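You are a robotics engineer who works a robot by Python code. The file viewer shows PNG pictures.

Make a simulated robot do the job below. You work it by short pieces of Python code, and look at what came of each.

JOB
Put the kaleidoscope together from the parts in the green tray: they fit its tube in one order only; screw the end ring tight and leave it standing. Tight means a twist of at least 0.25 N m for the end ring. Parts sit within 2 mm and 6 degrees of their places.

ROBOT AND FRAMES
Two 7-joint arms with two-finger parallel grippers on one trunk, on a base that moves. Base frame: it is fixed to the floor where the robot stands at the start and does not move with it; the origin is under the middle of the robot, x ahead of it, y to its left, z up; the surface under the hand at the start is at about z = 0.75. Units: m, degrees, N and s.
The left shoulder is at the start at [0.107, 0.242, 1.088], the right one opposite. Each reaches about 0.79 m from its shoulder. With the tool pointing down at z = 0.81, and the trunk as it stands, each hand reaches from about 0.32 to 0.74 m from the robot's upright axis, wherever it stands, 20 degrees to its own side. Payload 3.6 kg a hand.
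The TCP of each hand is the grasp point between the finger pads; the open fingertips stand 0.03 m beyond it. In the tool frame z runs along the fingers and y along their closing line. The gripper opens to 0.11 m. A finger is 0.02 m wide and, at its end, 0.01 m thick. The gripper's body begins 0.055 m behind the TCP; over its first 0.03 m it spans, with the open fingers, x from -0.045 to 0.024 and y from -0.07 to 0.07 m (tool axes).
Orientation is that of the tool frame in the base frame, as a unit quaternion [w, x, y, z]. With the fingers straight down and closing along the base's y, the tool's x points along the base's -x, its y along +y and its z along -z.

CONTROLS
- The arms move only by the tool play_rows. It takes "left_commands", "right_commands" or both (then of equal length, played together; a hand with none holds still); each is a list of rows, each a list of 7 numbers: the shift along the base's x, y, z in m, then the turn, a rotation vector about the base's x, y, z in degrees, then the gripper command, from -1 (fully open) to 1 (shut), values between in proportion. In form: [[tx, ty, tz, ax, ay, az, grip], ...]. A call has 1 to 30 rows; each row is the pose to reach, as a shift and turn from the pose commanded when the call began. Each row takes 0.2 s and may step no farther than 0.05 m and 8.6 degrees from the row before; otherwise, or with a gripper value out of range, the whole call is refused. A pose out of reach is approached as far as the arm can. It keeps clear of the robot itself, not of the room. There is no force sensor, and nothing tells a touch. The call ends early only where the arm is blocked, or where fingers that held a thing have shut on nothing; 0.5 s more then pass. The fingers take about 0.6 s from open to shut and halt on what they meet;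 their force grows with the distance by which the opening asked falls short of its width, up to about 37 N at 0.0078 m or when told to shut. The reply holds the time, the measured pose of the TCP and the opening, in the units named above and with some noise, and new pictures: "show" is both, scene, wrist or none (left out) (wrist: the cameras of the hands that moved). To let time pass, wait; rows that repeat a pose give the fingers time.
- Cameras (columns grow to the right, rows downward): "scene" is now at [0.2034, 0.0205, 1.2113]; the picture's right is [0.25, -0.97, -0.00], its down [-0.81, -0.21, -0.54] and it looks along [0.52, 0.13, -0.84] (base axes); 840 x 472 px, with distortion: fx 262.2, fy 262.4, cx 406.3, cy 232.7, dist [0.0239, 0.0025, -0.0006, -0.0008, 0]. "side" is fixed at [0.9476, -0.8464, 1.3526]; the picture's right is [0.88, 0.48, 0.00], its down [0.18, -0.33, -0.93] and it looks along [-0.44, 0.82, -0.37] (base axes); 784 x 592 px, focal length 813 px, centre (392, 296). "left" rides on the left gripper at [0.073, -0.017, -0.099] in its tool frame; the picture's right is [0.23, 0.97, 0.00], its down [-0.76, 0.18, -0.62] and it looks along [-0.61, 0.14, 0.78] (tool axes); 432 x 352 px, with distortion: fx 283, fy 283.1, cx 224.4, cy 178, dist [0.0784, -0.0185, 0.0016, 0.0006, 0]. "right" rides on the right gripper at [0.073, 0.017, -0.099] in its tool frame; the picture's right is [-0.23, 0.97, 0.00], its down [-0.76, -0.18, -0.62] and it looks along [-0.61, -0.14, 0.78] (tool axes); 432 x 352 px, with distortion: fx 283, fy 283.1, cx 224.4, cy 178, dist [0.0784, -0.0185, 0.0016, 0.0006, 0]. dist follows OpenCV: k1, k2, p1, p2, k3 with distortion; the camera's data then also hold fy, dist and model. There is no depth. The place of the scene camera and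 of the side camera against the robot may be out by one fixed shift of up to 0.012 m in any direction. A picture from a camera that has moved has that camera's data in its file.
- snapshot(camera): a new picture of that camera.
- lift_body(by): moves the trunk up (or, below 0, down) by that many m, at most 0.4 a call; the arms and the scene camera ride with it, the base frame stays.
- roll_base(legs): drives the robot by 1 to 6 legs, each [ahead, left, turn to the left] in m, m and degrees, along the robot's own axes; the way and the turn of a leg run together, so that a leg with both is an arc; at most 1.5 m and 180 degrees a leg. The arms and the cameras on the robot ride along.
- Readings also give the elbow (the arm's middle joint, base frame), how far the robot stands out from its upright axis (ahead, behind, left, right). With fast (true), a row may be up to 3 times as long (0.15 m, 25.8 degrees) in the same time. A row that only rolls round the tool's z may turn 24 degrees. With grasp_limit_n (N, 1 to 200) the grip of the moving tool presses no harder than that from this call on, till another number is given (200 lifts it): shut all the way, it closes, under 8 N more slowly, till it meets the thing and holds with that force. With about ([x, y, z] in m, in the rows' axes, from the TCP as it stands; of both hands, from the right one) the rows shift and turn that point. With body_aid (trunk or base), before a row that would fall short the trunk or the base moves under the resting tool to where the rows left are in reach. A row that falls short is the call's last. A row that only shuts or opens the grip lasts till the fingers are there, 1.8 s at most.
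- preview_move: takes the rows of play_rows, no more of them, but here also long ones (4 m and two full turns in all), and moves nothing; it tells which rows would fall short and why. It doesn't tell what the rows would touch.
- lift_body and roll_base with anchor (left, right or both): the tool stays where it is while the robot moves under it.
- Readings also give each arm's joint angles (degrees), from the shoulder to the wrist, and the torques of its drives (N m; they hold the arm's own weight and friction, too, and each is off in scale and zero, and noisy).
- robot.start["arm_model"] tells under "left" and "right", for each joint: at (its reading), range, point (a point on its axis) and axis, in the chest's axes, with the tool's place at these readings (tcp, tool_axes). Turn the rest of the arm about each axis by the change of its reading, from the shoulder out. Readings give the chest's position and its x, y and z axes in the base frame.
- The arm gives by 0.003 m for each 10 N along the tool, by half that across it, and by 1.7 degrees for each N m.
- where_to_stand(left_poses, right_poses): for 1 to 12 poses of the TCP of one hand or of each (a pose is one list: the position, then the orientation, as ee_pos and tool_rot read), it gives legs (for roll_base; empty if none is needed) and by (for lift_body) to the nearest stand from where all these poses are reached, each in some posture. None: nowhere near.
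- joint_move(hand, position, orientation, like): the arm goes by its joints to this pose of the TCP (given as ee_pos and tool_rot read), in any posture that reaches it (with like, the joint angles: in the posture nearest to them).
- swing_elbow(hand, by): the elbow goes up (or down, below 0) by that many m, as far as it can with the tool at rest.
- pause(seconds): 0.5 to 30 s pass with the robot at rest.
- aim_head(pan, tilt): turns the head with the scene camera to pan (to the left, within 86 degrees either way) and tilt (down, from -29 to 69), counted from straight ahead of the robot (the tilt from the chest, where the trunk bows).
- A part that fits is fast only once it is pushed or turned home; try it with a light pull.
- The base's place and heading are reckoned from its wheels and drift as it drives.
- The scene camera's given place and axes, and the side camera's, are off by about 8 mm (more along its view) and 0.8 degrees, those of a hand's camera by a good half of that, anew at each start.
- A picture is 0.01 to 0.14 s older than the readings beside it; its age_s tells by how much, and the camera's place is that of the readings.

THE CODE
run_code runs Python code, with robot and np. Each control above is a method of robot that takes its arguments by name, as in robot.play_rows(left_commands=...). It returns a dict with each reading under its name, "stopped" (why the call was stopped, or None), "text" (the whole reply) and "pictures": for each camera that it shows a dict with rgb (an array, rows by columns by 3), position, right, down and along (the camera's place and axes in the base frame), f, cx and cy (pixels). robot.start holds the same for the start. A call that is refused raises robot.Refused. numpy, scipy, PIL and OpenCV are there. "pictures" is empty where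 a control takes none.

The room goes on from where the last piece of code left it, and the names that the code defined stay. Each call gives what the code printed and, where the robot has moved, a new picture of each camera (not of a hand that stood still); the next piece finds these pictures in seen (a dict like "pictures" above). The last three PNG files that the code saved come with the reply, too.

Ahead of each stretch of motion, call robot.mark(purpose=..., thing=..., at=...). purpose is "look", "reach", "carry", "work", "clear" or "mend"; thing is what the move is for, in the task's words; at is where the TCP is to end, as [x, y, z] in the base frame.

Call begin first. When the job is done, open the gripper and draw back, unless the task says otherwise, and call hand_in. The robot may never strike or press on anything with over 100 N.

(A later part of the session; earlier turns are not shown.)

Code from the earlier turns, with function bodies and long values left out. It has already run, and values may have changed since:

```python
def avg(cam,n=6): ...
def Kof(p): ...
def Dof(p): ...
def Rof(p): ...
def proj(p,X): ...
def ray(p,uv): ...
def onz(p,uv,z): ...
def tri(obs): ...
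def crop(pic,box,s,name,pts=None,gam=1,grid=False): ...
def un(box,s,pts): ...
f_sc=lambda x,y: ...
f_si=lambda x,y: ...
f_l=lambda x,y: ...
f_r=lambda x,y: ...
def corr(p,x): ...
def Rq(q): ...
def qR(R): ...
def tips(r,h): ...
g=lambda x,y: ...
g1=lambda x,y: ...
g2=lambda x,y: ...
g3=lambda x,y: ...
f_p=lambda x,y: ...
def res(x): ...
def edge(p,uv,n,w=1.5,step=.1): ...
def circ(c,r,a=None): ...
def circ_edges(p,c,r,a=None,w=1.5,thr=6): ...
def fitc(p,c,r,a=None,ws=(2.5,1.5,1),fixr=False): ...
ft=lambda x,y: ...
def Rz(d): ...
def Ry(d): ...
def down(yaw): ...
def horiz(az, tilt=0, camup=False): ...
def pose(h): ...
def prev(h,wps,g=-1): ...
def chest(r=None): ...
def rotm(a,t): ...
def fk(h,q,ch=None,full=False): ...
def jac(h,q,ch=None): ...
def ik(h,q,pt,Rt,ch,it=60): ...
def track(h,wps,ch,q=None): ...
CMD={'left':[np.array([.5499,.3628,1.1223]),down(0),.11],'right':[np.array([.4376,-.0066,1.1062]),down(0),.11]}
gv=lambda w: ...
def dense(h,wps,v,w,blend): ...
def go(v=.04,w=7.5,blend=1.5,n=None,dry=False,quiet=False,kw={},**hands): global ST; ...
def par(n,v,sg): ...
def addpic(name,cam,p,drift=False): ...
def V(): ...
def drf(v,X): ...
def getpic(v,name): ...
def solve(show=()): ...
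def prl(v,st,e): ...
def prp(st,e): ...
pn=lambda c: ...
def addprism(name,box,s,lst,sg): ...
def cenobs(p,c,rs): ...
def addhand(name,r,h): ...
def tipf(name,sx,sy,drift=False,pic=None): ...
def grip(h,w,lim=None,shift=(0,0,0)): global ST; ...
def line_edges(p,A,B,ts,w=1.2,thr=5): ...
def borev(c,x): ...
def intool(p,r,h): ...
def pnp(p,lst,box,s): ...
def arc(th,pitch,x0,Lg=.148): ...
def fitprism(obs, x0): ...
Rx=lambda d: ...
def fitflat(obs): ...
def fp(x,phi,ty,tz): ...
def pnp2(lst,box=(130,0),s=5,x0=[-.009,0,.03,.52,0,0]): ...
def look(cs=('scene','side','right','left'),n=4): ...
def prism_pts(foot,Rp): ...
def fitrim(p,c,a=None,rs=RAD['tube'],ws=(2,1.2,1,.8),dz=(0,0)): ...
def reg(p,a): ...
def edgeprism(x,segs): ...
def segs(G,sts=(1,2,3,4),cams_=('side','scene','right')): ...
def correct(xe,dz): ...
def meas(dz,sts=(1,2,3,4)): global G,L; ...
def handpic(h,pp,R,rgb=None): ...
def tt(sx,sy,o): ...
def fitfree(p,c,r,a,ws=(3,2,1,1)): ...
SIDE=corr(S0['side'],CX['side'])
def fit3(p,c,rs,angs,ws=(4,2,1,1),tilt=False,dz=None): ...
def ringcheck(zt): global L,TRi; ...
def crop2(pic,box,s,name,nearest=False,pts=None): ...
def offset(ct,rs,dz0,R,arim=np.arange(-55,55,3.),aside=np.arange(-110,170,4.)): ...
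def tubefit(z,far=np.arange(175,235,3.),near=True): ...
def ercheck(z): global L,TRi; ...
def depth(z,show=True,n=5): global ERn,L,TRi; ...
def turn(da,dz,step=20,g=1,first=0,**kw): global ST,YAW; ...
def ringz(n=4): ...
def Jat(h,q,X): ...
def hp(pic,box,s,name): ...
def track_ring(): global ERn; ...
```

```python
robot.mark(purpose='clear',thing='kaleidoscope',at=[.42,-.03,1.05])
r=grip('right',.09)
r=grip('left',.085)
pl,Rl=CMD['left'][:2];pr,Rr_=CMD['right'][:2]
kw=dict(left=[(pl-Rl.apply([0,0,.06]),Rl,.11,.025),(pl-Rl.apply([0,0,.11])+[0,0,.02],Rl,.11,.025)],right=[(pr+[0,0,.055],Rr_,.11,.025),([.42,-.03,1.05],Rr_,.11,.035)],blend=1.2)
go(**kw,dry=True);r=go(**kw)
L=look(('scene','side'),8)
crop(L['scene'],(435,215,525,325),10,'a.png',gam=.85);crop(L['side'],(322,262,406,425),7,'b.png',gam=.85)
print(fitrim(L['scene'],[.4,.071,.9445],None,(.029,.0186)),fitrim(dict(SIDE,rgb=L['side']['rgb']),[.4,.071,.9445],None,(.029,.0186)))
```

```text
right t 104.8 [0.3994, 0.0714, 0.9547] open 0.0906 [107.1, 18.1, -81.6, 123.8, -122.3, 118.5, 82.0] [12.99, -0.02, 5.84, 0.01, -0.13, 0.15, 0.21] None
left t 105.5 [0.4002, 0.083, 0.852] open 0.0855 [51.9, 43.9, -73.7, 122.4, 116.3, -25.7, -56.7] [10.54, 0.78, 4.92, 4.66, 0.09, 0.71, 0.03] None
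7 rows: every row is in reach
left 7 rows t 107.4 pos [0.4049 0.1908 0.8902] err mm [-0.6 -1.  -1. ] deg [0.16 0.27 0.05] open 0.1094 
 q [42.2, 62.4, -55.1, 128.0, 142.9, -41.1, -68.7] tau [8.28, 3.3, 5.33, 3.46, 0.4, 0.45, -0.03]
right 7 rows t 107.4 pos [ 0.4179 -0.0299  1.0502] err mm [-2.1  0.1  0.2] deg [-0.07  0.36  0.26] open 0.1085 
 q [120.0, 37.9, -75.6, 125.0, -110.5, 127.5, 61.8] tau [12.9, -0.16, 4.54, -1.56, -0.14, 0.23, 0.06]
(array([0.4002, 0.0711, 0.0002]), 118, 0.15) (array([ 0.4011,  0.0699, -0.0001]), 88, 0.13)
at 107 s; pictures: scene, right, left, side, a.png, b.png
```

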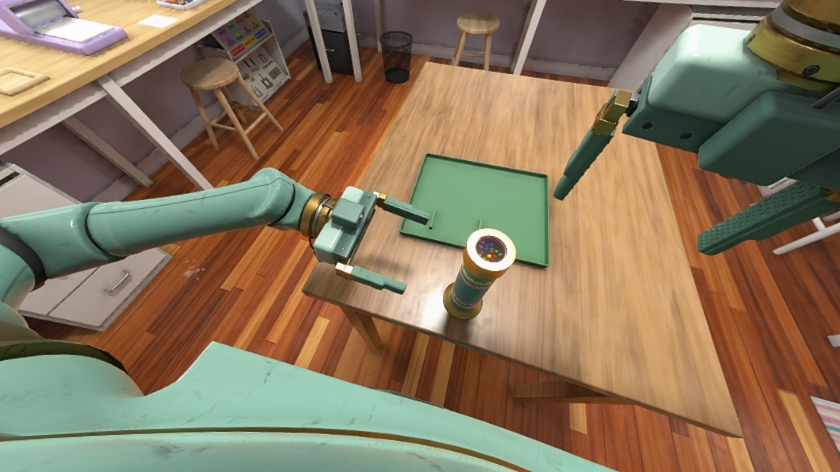

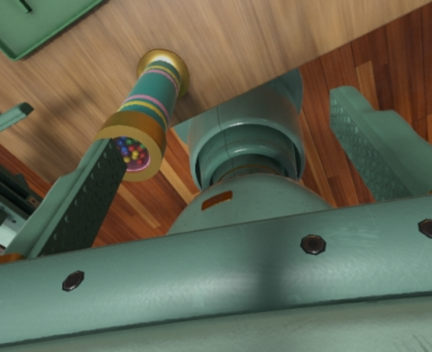

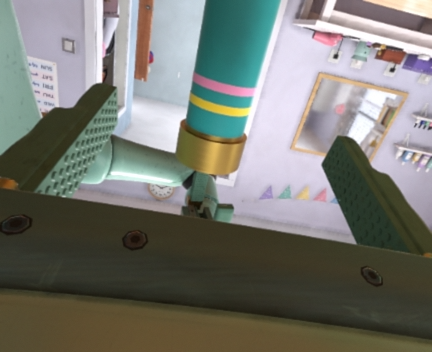

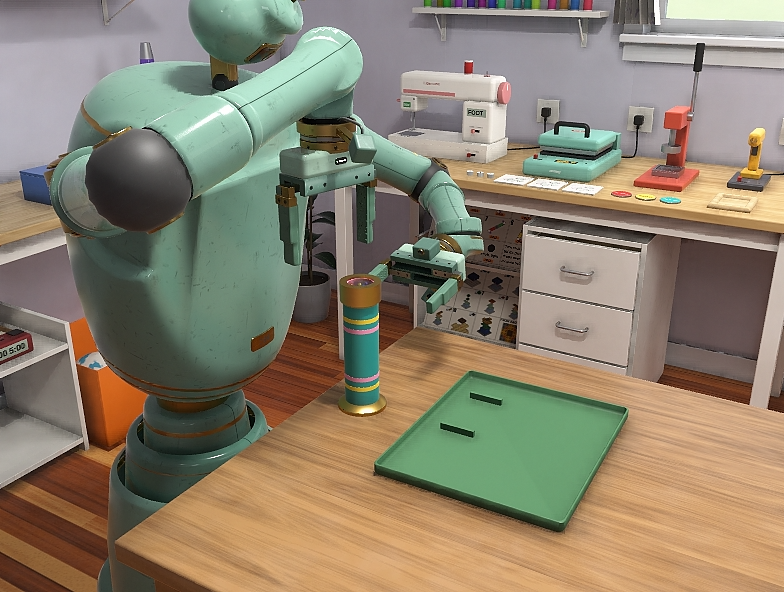

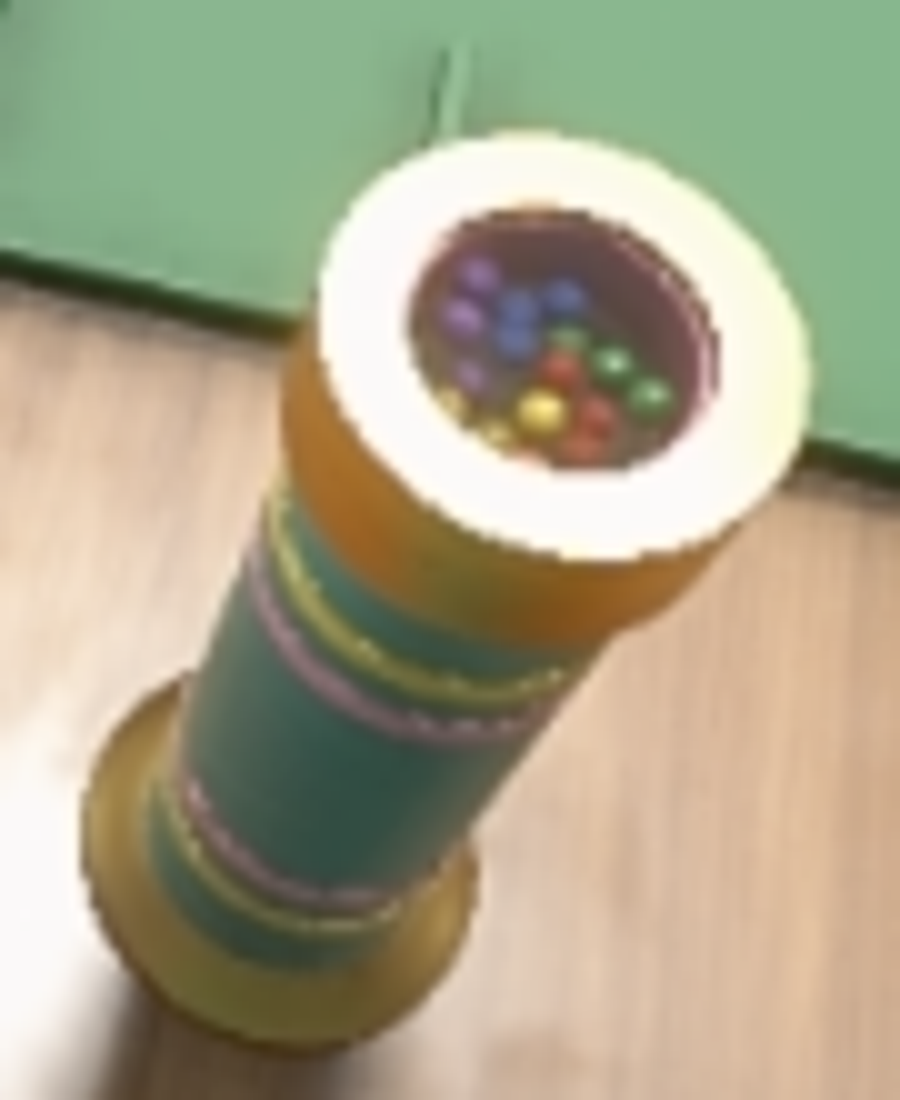

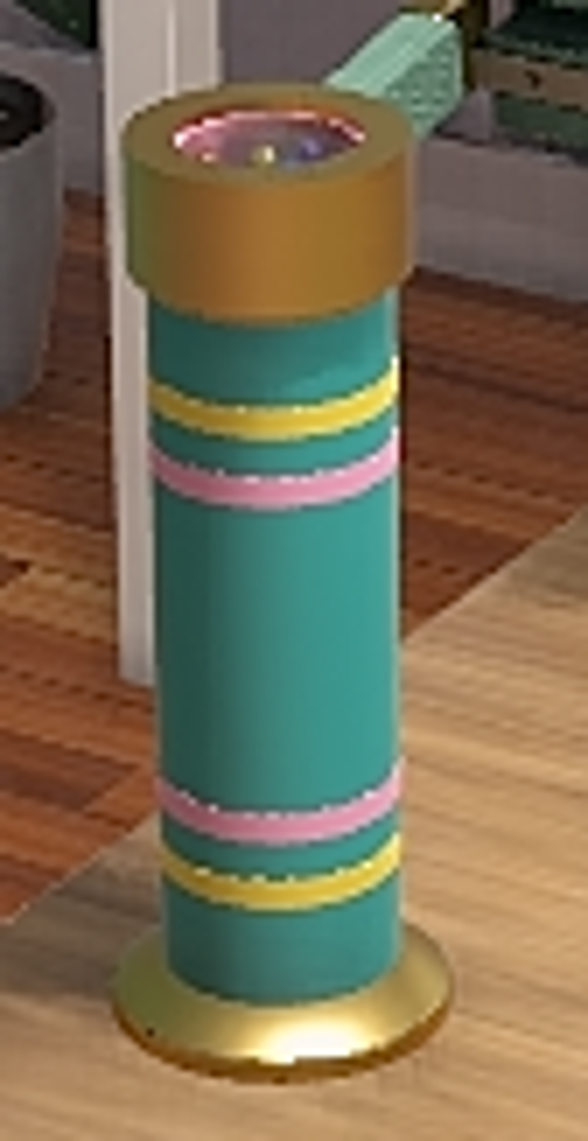

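Request:
hand_in()

```text
Handed in.
```

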